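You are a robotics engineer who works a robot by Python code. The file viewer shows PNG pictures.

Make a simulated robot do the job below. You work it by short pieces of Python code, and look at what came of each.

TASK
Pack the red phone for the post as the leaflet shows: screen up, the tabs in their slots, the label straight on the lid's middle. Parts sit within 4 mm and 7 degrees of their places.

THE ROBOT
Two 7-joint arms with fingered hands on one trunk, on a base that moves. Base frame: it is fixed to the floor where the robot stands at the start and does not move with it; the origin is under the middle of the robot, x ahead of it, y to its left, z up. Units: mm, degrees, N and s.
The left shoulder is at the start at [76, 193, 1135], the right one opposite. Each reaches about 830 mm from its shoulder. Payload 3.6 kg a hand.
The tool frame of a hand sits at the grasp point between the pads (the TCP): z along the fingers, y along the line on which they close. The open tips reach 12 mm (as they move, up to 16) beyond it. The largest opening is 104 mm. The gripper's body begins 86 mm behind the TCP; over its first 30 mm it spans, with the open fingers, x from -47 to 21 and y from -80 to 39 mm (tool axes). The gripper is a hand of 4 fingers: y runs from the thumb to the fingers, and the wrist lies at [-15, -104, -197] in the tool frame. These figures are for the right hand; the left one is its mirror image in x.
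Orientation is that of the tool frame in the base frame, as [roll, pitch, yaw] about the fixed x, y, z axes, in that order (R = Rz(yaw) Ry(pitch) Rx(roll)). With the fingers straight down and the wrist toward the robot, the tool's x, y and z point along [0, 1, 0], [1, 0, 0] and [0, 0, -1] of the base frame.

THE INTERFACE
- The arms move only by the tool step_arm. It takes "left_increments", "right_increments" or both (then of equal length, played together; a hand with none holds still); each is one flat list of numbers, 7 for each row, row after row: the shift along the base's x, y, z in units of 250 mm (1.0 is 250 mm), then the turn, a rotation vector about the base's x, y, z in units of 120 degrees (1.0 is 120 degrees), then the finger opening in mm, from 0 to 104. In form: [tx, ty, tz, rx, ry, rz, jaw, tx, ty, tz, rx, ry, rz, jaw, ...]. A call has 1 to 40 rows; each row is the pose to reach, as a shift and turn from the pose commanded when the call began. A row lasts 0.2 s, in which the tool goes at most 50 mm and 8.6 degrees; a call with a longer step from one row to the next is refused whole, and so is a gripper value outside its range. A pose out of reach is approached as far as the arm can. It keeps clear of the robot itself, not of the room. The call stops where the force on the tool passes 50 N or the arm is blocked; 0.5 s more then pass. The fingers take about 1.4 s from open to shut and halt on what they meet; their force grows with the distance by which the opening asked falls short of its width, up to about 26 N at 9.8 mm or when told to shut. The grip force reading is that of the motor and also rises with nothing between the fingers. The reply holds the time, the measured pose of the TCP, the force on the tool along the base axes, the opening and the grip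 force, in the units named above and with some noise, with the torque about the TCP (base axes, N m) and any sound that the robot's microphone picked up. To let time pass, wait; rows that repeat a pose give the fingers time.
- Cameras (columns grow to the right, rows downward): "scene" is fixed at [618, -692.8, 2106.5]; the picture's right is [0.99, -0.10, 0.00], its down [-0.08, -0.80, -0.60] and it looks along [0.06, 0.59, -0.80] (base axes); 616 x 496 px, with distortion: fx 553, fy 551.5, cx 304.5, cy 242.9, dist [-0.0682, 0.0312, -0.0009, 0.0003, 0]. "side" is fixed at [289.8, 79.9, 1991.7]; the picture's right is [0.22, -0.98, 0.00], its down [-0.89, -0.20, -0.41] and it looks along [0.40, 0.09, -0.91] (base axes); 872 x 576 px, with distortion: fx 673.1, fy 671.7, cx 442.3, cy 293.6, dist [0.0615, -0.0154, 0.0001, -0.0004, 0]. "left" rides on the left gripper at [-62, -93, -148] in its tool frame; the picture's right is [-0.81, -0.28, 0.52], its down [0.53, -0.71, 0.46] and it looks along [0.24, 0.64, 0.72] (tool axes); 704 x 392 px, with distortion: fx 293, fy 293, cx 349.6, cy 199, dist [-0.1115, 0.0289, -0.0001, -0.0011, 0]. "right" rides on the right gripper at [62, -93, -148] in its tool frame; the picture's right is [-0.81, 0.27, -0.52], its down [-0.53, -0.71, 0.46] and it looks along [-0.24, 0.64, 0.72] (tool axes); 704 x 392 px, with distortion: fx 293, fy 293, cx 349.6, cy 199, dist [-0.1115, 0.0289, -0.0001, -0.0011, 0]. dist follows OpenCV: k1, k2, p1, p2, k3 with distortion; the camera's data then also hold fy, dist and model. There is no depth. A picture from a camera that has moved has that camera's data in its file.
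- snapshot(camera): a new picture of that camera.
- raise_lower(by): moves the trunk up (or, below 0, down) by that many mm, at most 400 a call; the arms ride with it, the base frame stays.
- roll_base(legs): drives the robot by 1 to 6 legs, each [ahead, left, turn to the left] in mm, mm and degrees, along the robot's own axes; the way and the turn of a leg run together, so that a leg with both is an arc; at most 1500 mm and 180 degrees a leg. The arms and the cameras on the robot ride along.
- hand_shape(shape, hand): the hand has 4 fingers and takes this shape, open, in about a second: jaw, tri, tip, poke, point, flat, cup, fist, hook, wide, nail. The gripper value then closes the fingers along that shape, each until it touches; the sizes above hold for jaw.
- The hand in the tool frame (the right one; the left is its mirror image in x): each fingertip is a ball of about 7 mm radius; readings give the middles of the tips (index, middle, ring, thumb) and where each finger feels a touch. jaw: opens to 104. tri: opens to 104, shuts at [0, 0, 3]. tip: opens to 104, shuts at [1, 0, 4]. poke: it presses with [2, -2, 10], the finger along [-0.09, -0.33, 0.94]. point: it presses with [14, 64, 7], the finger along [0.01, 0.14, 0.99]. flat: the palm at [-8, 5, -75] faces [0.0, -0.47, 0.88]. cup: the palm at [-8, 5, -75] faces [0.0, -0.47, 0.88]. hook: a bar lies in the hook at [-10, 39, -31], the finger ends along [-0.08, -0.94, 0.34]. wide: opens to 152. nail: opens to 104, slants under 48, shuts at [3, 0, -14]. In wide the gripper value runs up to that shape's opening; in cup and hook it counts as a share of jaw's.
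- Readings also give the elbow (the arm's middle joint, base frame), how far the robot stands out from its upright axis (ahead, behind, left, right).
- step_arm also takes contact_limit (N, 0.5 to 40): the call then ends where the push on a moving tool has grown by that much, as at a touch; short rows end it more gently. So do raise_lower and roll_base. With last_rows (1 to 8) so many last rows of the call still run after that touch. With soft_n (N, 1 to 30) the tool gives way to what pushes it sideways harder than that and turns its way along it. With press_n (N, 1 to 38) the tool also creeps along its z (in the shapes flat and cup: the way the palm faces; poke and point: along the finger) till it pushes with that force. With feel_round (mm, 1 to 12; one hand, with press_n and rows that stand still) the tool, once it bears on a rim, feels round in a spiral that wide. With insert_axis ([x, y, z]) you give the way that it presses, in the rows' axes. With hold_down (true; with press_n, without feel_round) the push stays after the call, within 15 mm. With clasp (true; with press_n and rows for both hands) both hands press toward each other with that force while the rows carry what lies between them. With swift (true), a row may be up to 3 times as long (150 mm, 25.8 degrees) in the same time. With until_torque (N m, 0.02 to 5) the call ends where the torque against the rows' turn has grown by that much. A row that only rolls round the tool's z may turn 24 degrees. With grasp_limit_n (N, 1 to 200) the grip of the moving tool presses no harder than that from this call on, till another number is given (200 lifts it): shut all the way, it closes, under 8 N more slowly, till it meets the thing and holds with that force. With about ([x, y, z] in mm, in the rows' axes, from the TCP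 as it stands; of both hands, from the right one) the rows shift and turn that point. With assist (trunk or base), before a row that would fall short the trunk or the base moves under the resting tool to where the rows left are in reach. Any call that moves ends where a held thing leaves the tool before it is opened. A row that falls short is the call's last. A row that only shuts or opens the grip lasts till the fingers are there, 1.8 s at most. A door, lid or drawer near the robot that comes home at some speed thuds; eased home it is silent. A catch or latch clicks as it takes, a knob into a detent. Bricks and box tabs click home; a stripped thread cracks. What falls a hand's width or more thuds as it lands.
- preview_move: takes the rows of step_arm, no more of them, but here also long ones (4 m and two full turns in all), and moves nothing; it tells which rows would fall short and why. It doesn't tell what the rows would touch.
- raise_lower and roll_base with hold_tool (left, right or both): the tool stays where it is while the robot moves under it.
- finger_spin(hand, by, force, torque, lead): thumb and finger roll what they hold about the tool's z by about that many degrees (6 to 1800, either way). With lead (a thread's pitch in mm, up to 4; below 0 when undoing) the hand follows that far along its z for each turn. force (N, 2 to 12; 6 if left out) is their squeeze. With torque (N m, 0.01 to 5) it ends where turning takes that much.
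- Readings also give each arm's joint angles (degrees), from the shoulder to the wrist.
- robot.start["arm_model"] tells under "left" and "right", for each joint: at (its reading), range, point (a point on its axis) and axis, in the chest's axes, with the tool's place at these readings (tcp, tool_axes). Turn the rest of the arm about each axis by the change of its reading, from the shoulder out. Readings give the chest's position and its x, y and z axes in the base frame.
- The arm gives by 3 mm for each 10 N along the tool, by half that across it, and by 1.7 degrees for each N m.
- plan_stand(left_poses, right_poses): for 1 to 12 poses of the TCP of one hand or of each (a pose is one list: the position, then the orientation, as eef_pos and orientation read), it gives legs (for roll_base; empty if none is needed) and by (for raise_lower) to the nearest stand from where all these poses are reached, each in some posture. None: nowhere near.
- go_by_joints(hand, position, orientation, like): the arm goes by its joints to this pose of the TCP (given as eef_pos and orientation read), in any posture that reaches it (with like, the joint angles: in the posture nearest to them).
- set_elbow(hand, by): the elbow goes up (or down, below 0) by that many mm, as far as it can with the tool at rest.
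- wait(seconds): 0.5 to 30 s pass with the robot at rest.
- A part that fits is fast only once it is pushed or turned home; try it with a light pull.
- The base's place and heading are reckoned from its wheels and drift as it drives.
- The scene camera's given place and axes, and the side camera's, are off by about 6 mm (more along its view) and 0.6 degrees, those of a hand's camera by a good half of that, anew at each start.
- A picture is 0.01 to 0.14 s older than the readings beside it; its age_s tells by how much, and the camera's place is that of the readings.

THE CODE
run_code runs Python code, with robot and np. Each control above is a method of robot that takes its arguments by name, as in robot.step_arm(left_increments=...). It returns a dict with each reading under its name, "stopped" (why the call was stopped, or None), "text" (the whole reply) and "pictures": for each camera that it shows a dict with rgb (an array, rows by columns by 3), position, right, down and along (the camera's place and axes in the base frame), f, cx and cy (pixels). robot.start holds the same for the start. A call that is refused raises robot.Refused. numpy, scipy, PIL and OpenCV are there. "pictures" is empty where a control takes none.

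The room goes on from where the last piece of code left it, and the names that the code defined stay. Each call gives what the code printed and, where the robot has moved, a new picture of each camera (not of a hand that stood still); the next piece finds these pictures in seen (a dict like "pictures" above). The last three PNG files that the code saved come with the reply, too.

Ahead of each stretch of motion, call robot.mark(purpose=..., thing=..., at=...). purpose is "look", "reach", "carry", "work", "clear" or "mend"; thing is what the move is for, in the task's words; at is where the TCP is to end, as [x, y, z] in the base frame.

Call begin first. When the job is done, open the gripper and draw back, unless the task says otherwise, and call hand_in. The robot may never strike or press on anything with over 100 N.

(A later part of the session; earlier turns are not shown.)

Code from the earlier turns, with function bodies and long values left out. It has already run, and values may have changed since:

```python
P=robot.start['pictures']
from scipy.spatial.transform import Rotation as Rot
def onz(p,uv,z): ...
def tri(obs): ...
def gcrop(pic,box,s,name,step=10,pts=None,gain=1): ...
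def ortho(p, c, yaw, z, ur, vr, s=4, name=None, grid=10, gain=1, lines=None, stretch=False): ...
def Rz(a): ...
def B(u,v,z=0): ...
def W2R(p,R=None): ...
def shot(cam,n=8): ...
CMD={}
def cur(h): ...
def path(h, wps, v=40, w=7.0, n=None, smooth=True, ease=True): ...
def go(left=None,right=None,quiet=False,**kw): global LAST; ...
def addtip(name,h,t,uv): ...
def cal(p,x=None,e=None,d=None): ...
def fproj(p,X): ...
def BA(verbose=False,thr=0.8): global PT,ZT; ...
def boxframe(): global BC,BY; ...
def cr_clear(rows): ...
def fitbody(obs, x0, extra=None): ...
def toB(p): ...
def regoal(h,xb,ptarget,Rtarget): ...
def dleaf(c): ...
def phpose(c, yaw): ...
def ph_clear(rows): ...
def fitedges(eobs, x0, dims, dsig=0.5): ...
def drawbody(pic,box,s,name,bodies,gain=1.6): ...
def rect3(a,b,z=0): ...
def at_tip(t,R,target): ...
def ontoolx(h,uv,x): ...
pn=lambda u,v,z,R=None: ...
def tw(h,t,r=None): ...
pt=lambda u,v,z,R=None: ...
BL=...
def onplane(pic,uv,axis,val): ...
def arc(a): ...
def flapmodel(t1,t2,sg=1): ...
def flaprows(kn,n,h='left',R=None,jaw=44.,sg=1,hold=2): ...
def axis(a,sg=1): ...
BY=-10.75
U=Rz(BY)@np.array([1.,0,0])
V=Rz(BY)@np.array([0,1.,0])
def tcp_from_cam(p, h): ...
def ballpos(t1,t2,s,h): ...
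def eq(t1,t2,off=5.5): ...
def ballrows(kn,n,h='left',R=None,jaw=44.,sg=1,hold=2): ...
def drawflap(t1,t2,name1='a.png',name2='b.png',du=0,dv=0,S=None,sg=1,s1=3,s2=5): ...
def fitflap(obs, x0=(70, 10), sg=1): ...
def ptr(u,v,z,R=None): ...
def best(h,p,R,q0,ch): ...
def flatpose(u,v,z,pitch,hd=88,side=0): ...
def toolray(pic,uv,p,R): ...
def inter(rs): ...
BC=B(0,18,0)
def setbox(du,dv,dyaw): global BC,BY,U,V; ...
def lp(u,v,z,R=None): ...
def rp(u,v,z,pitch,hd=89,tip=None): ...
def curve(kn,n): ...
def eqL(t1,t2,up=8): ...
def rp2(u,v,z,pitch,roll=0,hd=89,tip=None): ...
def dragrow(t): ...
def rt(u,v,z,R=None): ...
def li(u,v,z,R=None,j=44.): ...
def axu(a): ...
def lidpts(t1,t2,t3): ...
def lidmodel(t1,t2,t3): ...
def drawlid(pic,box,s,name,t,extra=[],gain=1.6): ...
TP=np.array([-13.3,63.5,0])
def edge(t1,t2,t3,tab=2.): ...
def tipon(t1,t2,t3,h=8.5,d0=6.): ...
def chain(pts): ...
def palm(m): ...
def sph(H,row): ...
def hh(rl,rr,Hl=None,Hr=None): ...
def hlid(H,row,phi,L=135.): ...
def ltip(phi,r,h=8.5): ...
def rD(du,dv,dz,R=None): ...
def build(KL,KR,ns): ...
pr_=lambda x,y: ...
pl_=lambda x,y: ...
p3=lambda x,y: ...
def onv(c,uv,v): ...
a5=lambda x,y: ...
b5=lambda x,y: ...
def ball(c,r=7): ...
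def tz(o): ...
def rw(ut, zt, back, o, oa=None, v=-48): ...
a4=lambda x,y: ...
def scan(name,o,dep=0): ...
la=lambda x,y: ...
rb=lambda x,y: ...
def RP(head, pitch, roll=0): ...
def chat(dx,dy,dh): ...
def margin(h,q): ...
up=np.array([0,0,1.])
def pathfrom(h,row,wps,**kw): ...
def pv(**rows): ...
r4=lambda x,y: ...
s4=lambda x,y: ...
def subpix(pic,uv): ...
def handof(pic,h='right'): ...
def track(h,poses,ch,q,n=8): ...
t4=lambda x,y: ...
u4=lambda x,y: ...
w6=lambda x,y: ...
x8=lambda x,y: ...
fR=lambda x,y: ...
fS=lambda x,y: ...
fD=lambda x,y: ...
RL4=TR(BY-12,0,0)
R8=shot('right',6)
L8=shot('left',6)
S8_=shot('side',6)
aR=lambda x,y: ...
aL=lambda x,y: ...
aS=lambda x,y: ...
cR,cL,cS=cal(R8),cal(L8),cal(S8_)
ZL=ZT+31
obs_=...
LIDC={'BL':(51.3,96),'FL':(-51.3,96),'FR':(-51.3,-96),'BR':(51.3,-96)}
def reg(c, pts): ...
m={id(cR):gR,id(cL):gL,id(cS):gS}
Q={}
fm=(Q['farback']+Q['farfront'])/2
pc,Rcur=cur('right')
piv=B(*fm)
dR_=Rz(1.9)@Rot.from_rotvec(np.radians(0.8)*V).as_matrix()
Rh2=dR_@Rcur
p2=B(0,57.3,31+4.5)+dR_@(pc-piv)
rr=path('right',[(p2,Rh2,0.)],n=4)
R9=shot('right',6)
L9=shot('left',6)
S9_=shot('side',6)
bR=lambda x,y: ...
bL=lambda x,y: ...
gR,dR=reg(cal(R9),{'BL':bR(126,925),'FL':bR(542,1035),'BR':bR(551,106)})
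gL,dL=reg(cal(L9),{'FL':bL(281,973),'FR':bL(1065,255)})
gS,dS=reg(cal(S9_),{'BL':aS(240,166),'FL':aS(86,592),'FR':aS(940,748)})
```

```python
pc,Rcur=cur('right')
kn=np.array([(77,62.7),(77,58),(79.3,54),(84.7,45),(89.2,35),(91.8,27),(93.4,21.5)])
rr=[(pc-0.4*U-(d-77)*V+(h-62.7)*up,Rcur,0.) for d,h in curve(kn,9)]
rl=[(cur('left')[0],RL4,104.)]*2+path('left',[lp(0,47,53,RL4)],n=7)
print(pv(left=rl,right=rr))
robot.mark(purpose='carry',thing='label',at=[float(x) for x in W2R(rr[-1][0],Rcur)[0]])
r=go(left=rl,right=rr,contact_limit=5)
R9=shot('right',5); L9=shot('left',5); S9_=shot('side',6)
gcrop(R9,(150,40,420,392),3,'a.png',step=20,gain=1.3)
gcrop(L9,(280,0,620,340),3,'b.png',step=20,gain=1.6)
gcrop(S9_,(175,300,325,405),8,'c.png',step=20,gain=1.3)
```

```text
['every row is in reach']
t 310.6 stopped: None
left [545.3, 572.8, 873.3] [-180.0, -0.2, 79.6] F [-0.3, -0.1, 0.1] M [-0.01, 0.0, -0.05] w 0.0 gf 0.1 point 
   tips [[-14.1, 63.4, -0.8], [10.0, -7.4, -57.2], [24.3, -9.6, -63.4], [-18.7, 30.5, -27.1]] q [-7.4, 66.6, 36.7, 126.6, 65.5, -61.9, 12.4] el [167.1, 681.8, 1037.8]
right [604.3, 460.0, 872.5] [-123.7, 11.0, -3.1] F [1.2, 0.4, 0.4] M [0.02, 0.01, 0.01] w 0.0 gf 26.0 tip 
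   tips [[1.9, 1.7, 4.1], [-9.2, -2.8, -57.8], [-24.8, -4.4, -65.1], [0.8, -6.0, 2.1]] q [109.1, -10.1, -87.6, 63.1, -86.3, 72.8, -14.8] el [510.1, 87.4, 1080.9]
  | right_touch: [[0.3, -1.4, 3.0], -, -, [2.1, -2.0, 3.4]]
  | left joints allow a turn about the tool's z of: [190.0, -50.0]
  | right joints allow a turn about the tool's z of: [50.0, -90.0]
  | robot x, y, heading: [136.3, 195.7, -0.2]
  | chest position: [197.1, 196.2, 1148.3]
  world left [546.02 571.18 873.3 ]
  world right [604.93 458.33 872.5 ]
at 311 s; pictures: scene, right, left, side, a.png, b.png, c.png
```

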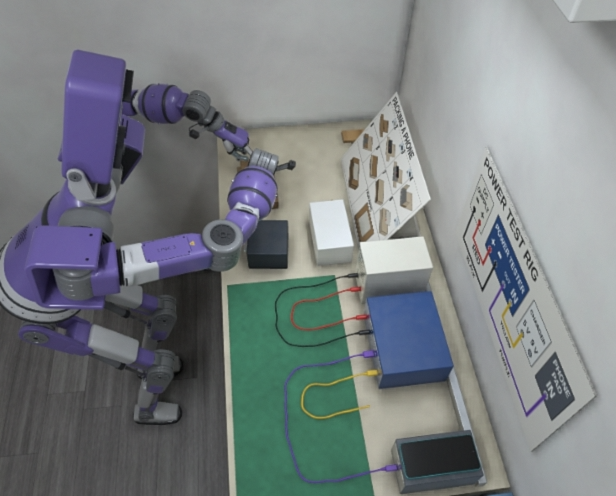

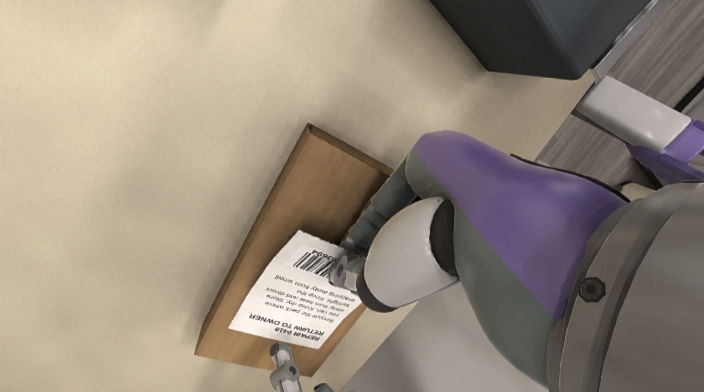

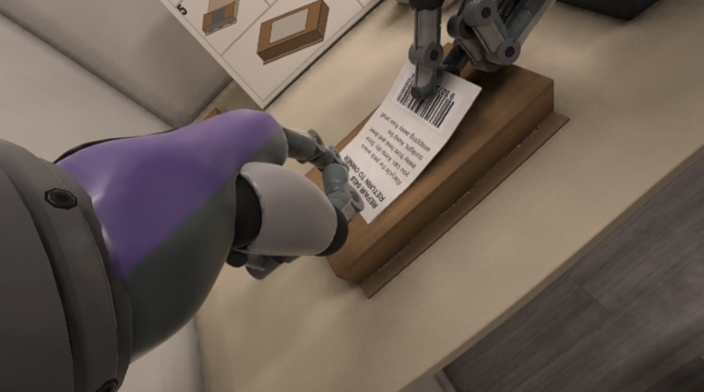

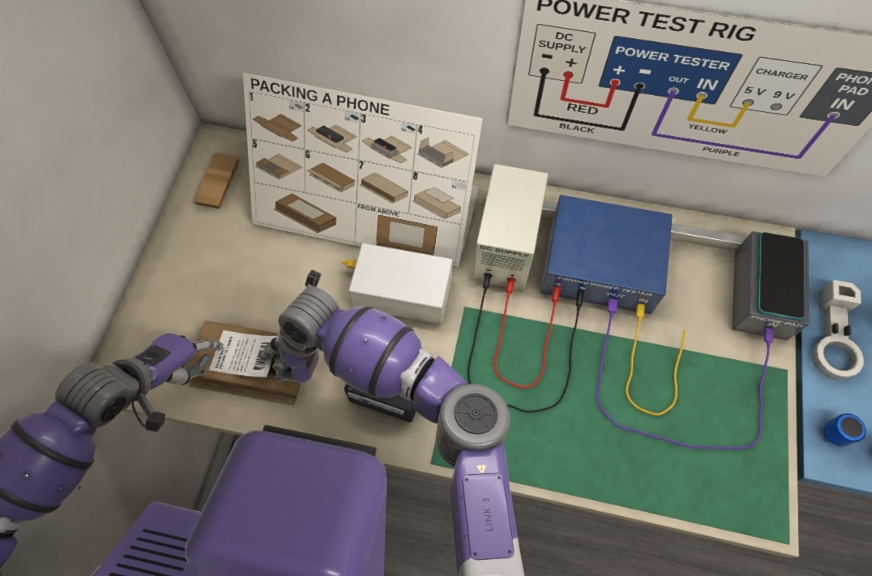

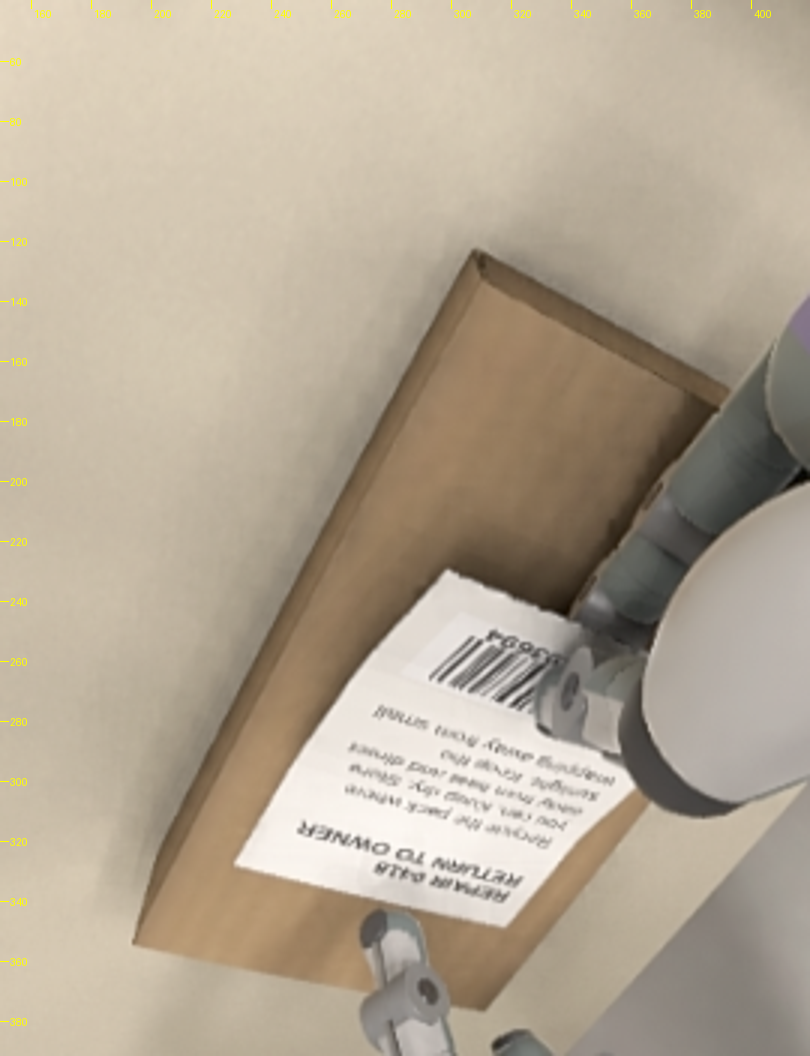

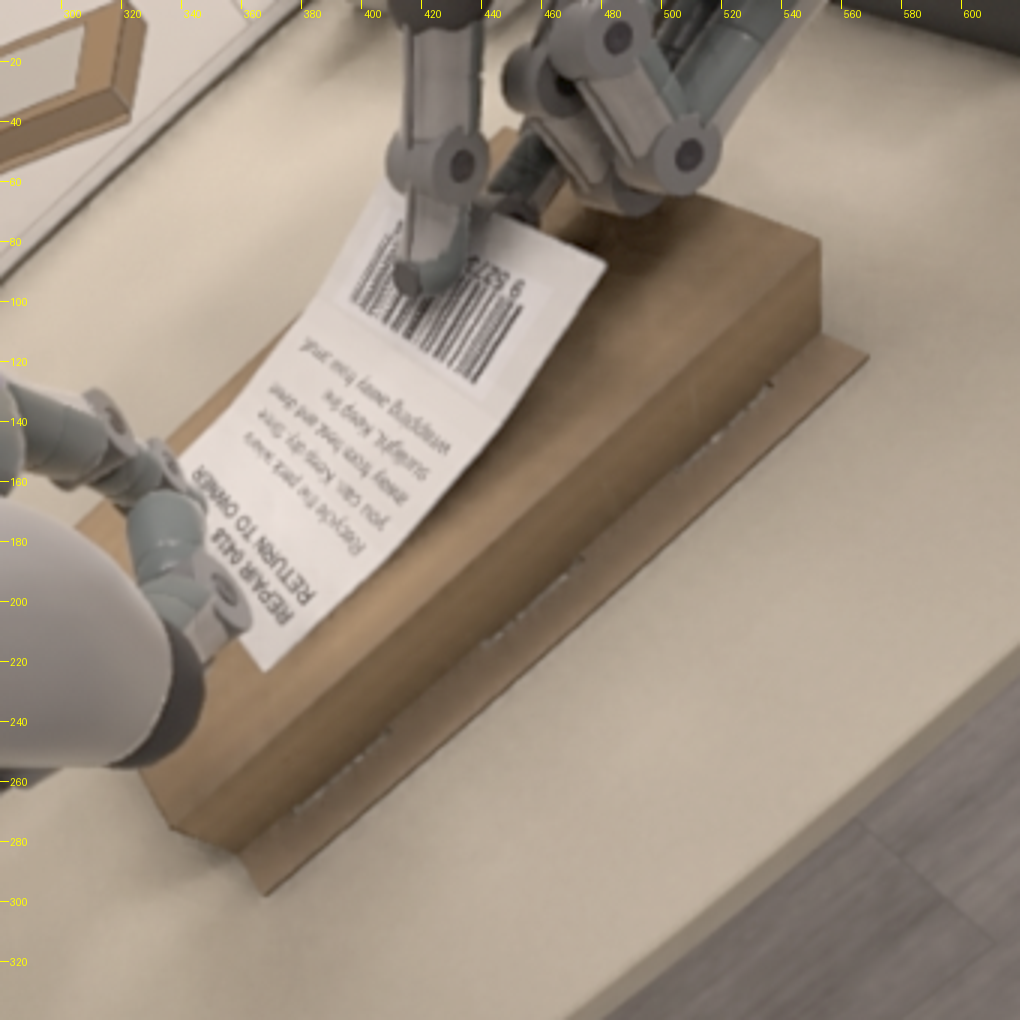

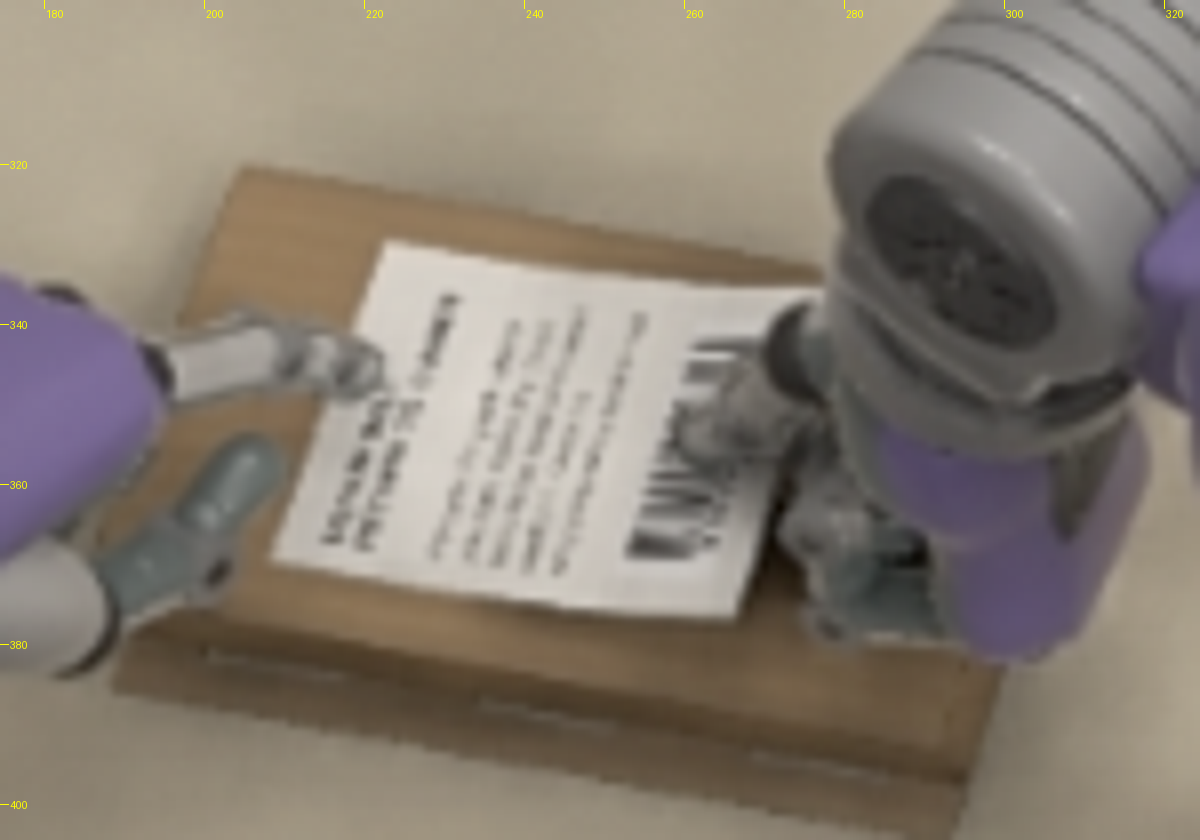

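```python
bR=lambda x,y:(150+x/3-.5,40+y/3-.5); bL=lambda x,y:(280+x/3-.5,y/3-.5)
gR,dR=reg(cal(R9),{'BL':bR(132,943),'FL':bR(485,1011),'BR':bR(481,280)}); gL,dL=reg(cal(L9),{'FL':bL(171,826),'FR':bL(821,240)}); gS,dS=reg(cal(S9_),{'BL':aS(240,166),'FR':aS(940,748)})
print(dR,dL,dS)
for k,o in {'farback':[(gR,bR(233,864)),(gS,aS(386,240))],'farfront':[(gR,bR(505,928)),(gL,bL(265,672)),(gS,aS(270,560))],'nearfront':[(gL,bL(607,262)),(gS,aS(736,617))]}.items():
    X,e=tri(o); Q[k]=toB(X); print(k,Q[k].round(1),e,[toB(onz(c,uv,ZL+.3))[:2].round(1) for c,uv in o])
print(tw('right',(1.3,-2,3)),tw('left',TP))
```

```text
[0.65 2.38] [2.2  1.34] [ 0.55 -0.41]
farback [38.9 57.3 32.8] [array([-0.7,  0.4]), array([0.1, 0.3])] [array([38.2, 58.5]), array([39.8, 58.3])]
farfront [-37.4  57.7  32.7] [array([ 0.2, -0.1]), array([-0.7,  0.1]), array([0.2, 0.1])] [array([-38.4,  59.4]), array([-36.6,  57.5]), array([-36.9,  58.6])]
nearfront [-37.6 -52.8  57.1] [array([0.1, 0. ]), array([-0., -0.])] [array([-14.8, -69.2]), array([-30.8, -44.5])]
[ -1.81 -37.05  51.45] [ 0.36 47.65 52.45]
at 311 s; pictures: none, as the robot has not moved
```

```python
robot.mark(purpose='work',thing='label',at=[float(x) for x in W2R(lp(0,47,38,RL4)[0],RL4)[0]])
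r=go(left=[lp(0,47,46,RL4),lp(0,47,41.5,RL4)]+[lp(0,47,40.5,RL4)]*5,press_n=4,insert_axis=[0,0,-1],hold_down=True)
print(tw('left',TP))
pc,Rcur=cur('right'); Rr=RP(BY+90,42,6); TIX=np.array([1,7,4.])
pe=at_tip(TIX,Rr,B(0,-84,46))
rr=[(pc+1.5*up,Rcur,7.),(pc+3*up,Rcur,12.),(pc+3*up-6*V,Rcur,12.),(pc+3*up-16*V,Rcur,12.)]
rr+=pathfrom('right',rr[-1],[(pe+3*up,Rr,12.)],n=3)+[(pe,Rr,12.)]
print(pv(right=rr))
robot.mark(purpose='clear',thing='label',at=[float(x) for x in W2R(pe,Rr)[0]])
r=go(right=rr); print([tw('right',t_).round(1) for t_ in r['right_fingertips']])
R9=shot('right',3); L9=shot('left',3); S9_=shot('side',4)
gcrop(R9,(120,100,420,392),3,'a.png',step=20,gain=1.3)
gcrop(L9,(280,0,620,340),3,'b.png',step=20,gain=1.6)
gcrop(S9_,(175,300,325,405),8,'c.png',step=20,gain=1.3)
```

```text
t 312.2 stopped: None
left [546.3, 572.1, 856.8] [179.4, 0.1, 79.8] F [-1.3, 0.2, 4.4] M [-0.14, -0.27, -0.02] w 96.3 gf 0.0 point 
   tips [[-14.1, 63.4, -0.8], [10.0, -7.4, -57.2], [24.3, -9.6, -63.4], [-18.7, 30.5, -27.1]] q [-7.5, 65.7, 33.9, 125.8, 63.4, -59.0, 12.1] el [166.2, 679.9, 1031.7]
  | left_touch: [[-16.1, 66.1, 5.3], -, -, -]
  | right_touch: [[2.4, -0.6, 3.5], -, -, [1.3, -2.0, 2.8]]
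  | left joints allow a turn about the tool's z of: [190.0, -80.0]
  | robot x, y, heading: [136.3, 195.7, -0.2]
  | chest position: [196.7, 196.1, 1148.3]
  world left [547.02 570.48 856.8 ]
[ 1.43 47.12 36.68]
['every row is in reach']
t 314.4 stopped: None
right [608.9, 418.8, 874.9] [-132.2, 4.4, -2.1] F [-0.6, -0.7, -0.2] M [-0.01, 0.01, 0.0] w 14.3 gf 0.1 tip 
   tips [[-0.3, 12.7, 4.3], [-7.7, -3.9, -46.4], [-24.9, -7.1, -56.5], [-0.3, -13.4, 2.4]] q [113.7, -6.5, -91.3, 71.2, -89.7, 77.4, -10.7] el [517.4, 68.4, 1102.9]
  | left_touch: [[-13.1, 65.8, 4.9], -, -, -]
  | right joints allow a turn about the tool's z of: [360.0, -90.0]
  | robot x, y, heading: [136.2, 195.7, -0.2]
  | chest position: [196.7, 196.0, 1148.4]
  world right [609.49 417.13 874.9 ]
[array([ -1.6, -87.1,  41.9]), array([  -7.2, -113.2,   88.6]), array([ -24. , -117.4,   99.1]), array([  1. , -71.1,  62.4])]
at 314 s; pictures: scene, right, left, side, a.png, b.png, c.png
```

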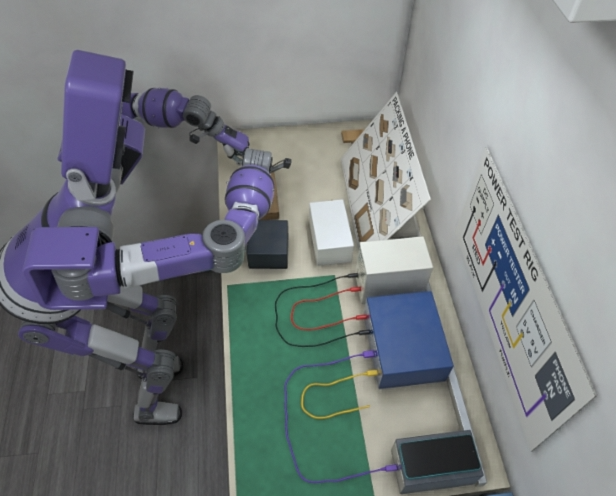

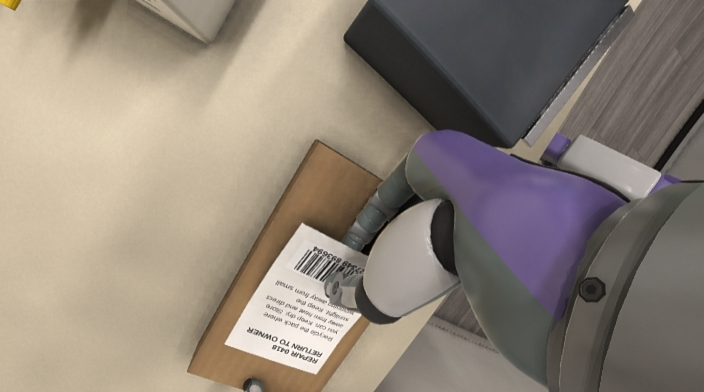

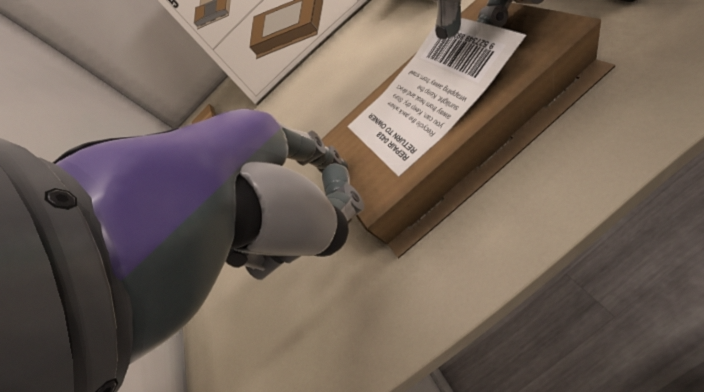

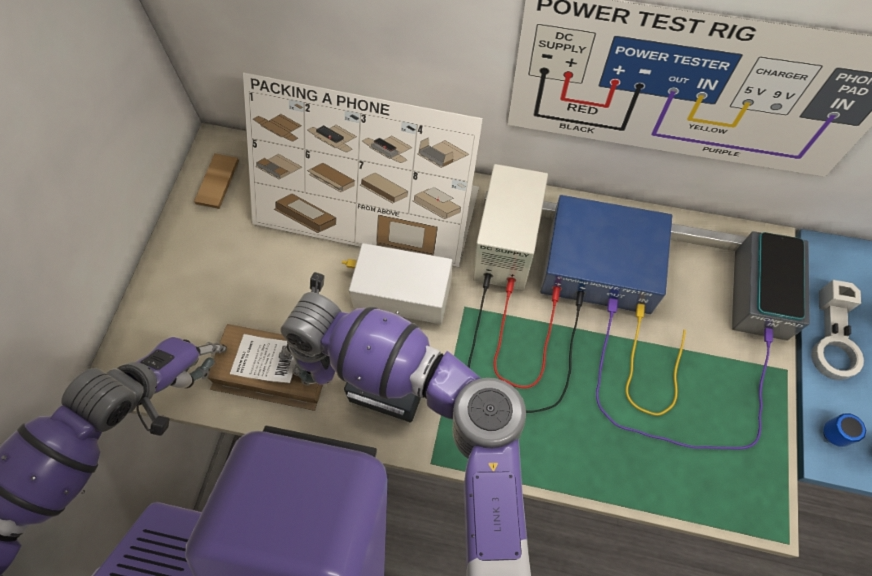

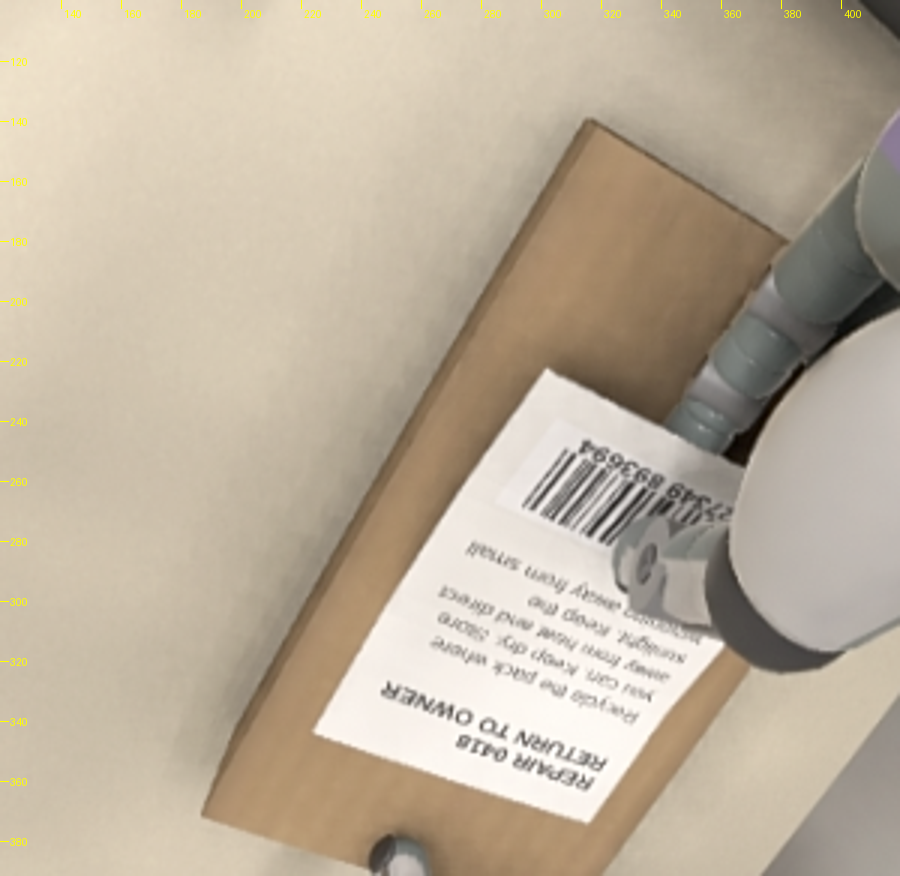

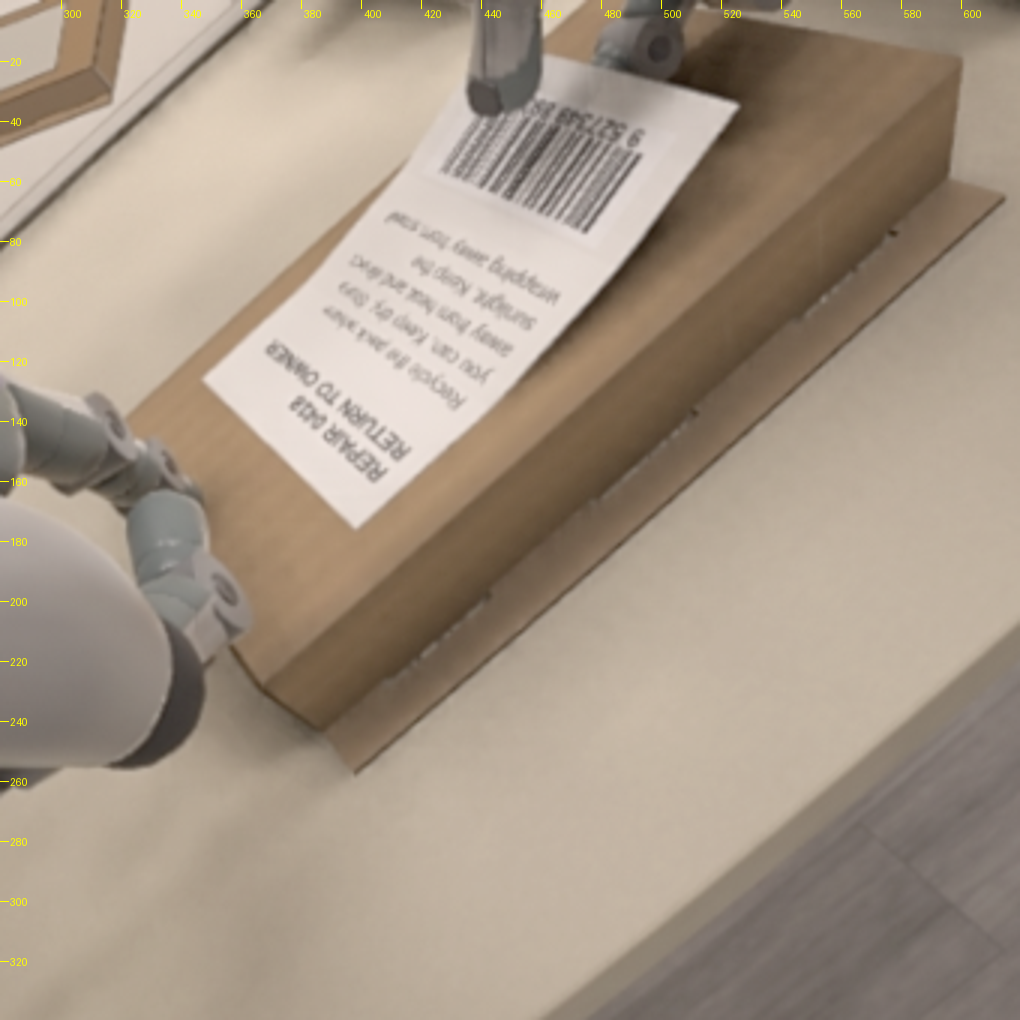

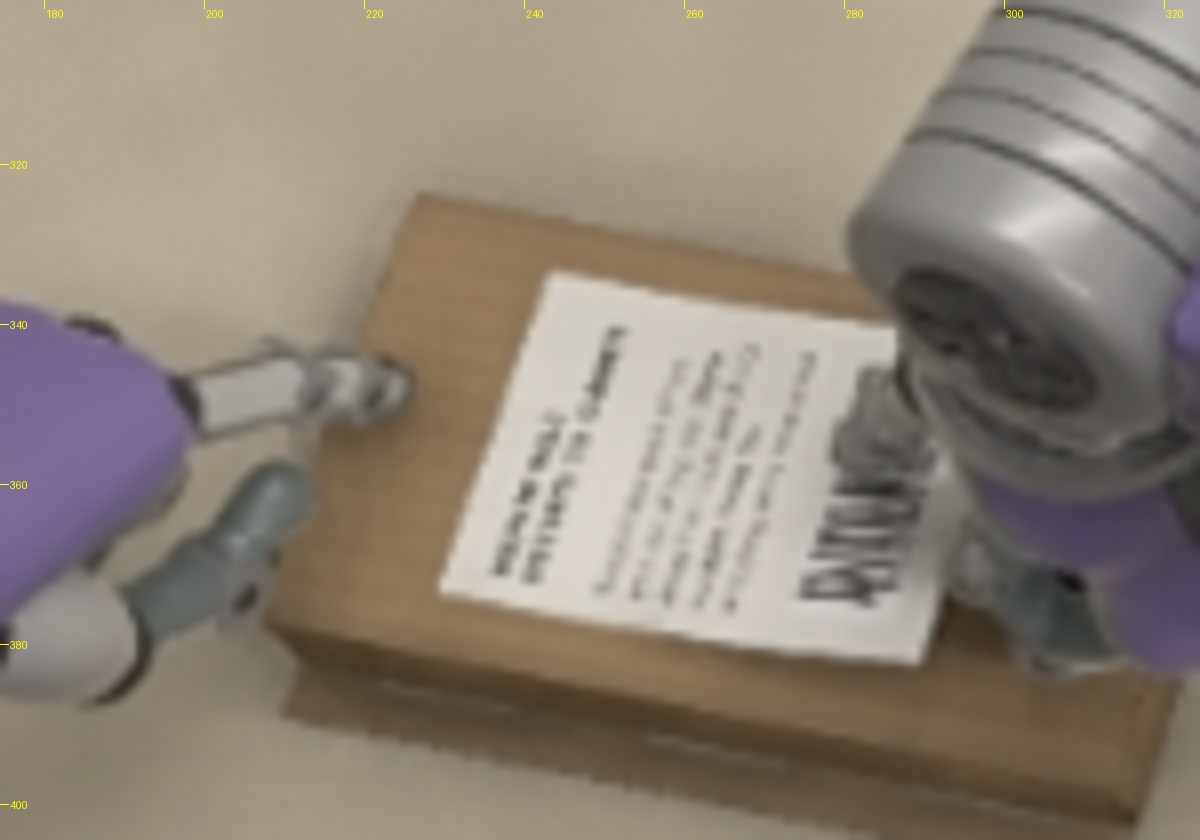

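```python
bR=lambda x,y:(120+x/3-.5,100+y/3-.5)
cR,cL,cS=cal(R9),cal(L9),cal(S9_)
for nm,c,pts in (('R',cR,{'BL':bR(202,815),'BR':bR(594,121),'lab_fb':bR(313,733),'lab_ff':bR(589,824)}),('L',cL,{'FL':bL(263,685),'FR':bL(962,58),'lab_fb':bL(202,379),'lab_ff':bL(355,529)}),('S',cS,{'BL':aS(418,192),'FL':aS(268,622),'FR':aS(1120,778),'lab_fb':aS(551,270),'lab_ff':aS(438,592)})):
    print(nm,{k:toB(onz(c,uv,ZL))[:2].round(1) for k,uv in pts.items()})
print(toB(tri([(cL,bL(740,104)),(cS,aS(920,663))])[0]))
PS=dict(P['side']); PS['cam']='side'; PS['ep']=0
ortho(PS,BC,BY,ZT,(-110,250),(-230,230),s=2,name='a.png',grid=20,lines=BL)
```

```text
R {'BL': array([50.2, 53. ]), 'BR': array([  48.5, -138.7]), 'lab_fb': array([36.2, 19.2]), 'lab_ff': array([-40.2,  20.1])}
L {'FL': array([-54. ,  55.5]), 'FR': array([ -55.8, -134.9]), 'lab_fb': array([36.9, 19. ]), 'lab_ff': array([-39.4,  19.7])}
S {'BL': array([51.9, 55.6]), 'FL': array([-51. ,  54.9]), 'FR': array([ -50.9, -135.7]), 'lab_fb': array([39.3, 20.6]), 'lab_ff': array([-37.7,  21.1])}
[-39.76 -92.01  49.3 ]
at 314 s; pictures: a.png
```

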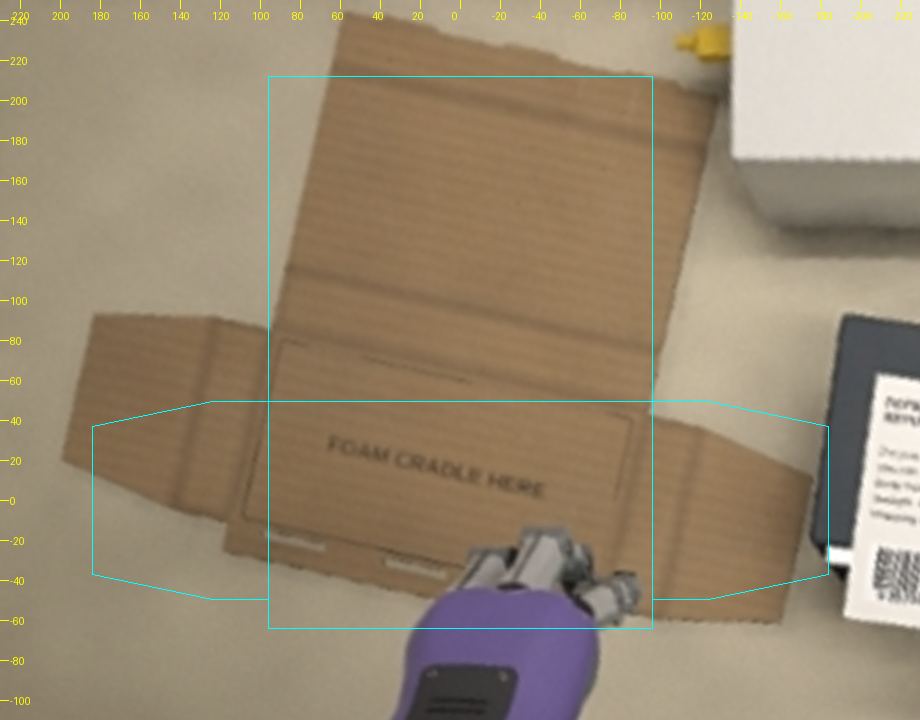

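```python
setbox(-0.8,-40.5,-0.2); ZL=ZT+31
rect=lambda a,b:[(-a,-b),(a,-b),(a,b),(-a,b),(-a,-b)]
LL=[rect(51.3,96),rect(38.2,57.5)]
S9_=shot('side',10); R9=shot('right',4); L9=shot('left',4)
ortho(S9_,BC,BY,ZL,(-70,65),(-110,110),s=6,name='a.png',grid=10,lines=LL,gain=1.3)
ortho(R9,BC,BY,ZL,(-70,65),(-110,110),s=6,name='b.png',grid=10,lines=LL,gain=1.3)
ortho(L9,BC,BY,ZL,(-70,65),(-110,110),s=6,name='c.png',grid=10,lines=LL,gain=1.5)
```

```text
[607.51 458.45 820.8 ] 1.5000000000000009
at 314 s; pictures: a.png, b.png, c.png
```

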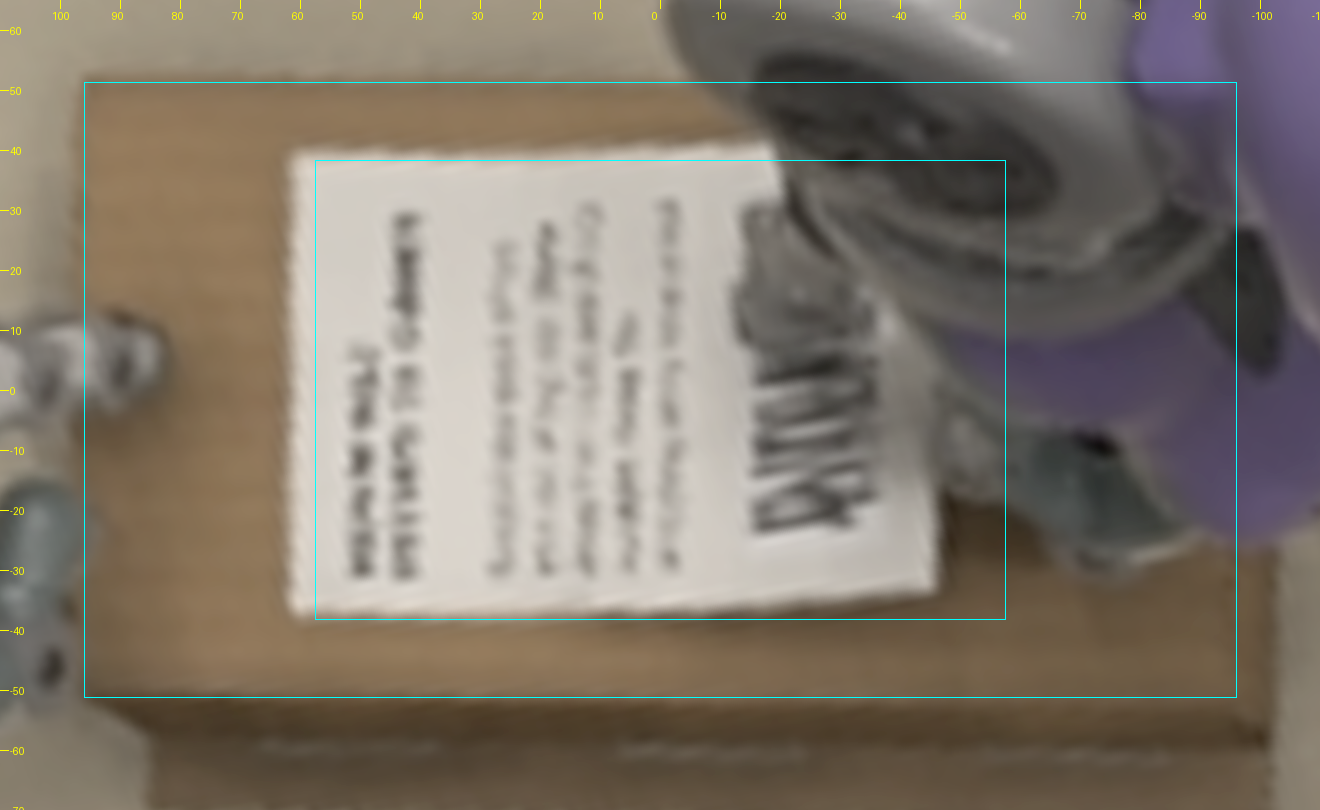

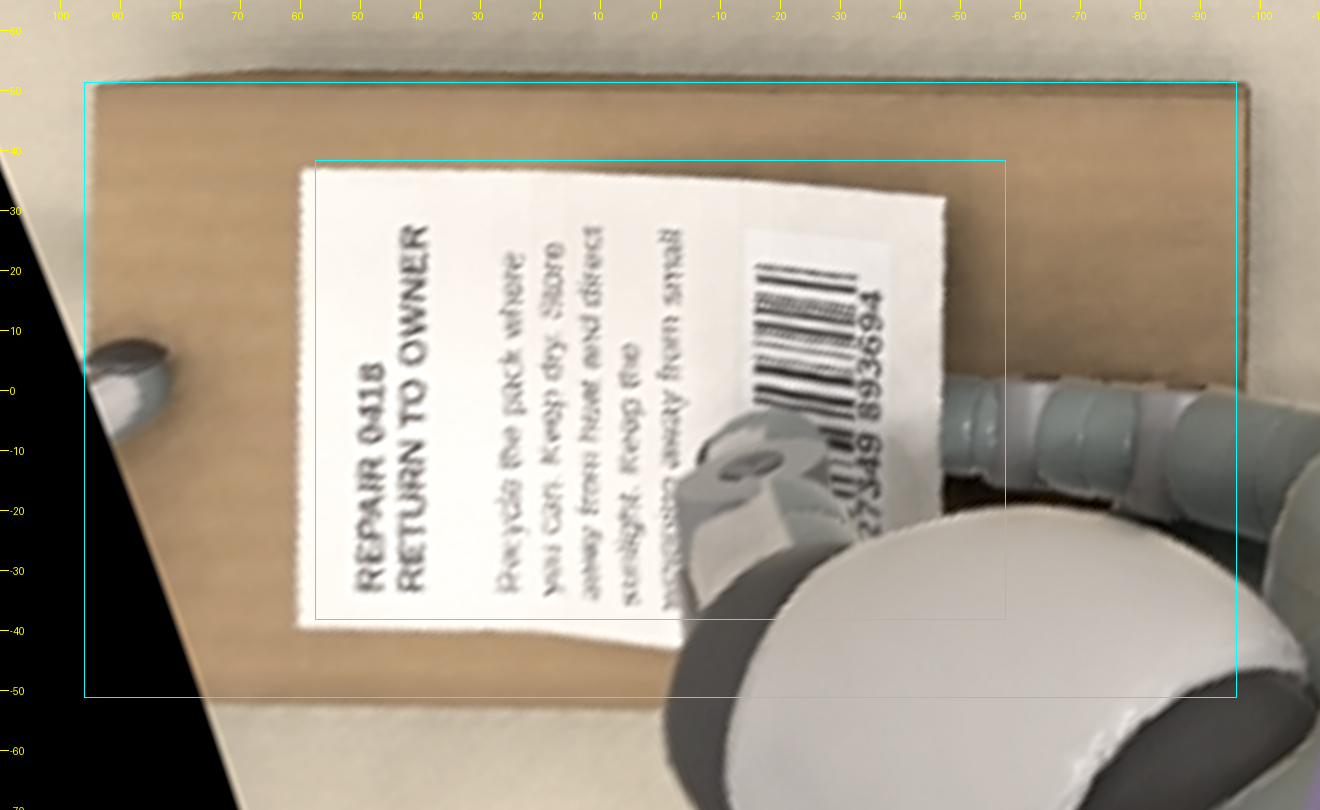

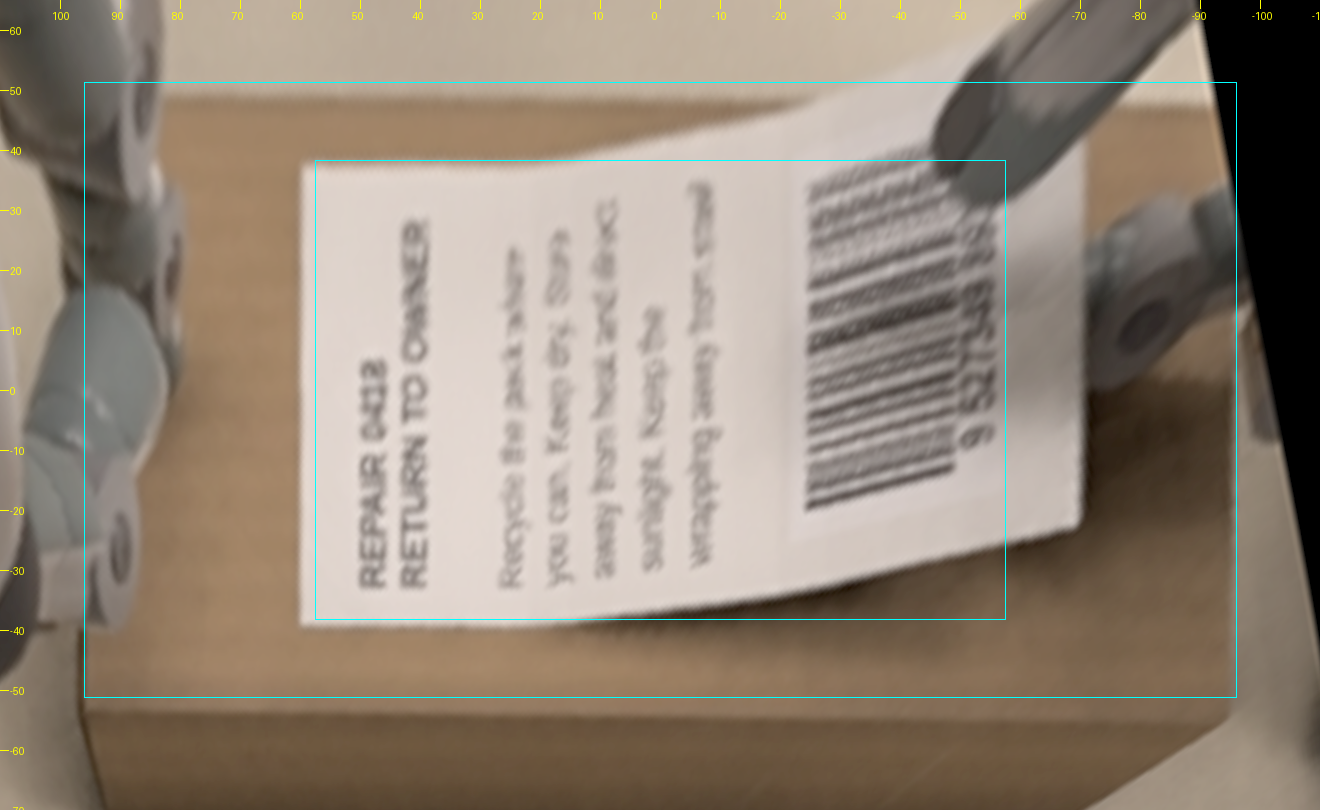

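```python
pl,Rl=cur('left')
robot.mark(purpose='work',thing='box (hold it still)',at=[float(x) for x in CMD['left'][0]])
r=go(left=[(pl,Rl,104.)]*5,press_n=14,insert_axis=[0,0,-1],hold_down=True)
pc,Rcur=cur('right')
rr=[(pc-d*V+1.5*up*min(1,d/6),Rcur,12.) for d in (3,7,11,15,19,22)]
robot.mark(purpose='clear',thing='label',at=[float(x) for x in W2R(rr[-1][0],Rcur)[0]])
r=go(right=rr,contact_limit=3.5); print([tw('right',t_).round(1) for t_ in r['right_fingertips']],tw('left',TP))
S9_=shot('side',4); R9=shot('right',2); L9=shot('left',2)
ortho(S9_,BC,BY,ZL,(-70,65),(-110,110),s=5,name='a.png',grid=10,lines=LL,gain=1.3)
ortho(R9,BC,BY,ZL,(-70,65),(-110,110),s=5,name='b.png',grid=10,lines=LL,gain=1.3)
ortho(L9,BC,BY,ZL,(-70,65),(-110,110),s=5,name='c.png',grid=10,lines=LL,gain=1.5)
```

```text
t 315.9 stopped: None
left [545.7, 571.7, 853.4] [178.1, 0.1, 79.8] F [-2.7, 0.9, 13.2] M [-0.38, -0.86, -0.01] w 96.0 gf 0.0 point 
   tips [[-13.4, 63.6, -1.2], [10.0, -7.4, -57.2], [24.3, -9.6, -63.4], [-18.7, 30.5, -27.1]] q [-7.7, 64.6, 33.4, 125.7, 62.6, -57.3, 11.5] el [161.8, 677.2, 1029.1]
  | left_touch: [[-16.1, 67.7, 4.1], -, -, -]
  | left joints allow a turn about the tool's z of: [190.0, -80.0]
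  | robot x, y, heading: [136.2, 195.7, -0.2]
  | chest position: [195.7, 196.6, 1148.7]
  world left [546.42 570.08 853.4 ]
t 318.2 stopped: None
right [611.0, 397.9, 875.7] [-132.2, 4.5, -2.0] F [-0.2, -0.1, 0.0] M [0.0, -0.02, 0.01] w 14.3 gf 0.0 tip 
   tips [[0.6, 13.0, 4.1], [-7.7, -3.9, -46.4], [-24.9, -7.1, -56.5], [-0.3, -13.4, 2.4]] q [113.8, -2.5, -91.3, 75.7, -89.8, 77.4, -10.2] el [522.3, 46.4, 1101.5]
  | left_touch: [[-16.6, 67.5, 4.2], -, -, -]
  | right joints allow a turn about the tool's z of: [360.0, -90.0]
  | robot x, y, heading: [136.3, 195.7, -0.2]
  | chest position: [195.9, 196.4, 1148.7]
  world right [611.57 396.23 875.7 ]
[array([  1.7, -68. ,  42.5]), array([ -4.5, -93.7,  89.5]), array([-21.3, -98. ,  99.9]), array([  3.5, -51.6,  63.2])] [ 2.64 86.54 34.98]
at 318 s; pictures: scene, right, left, side, a.png, b.png, c.png
```

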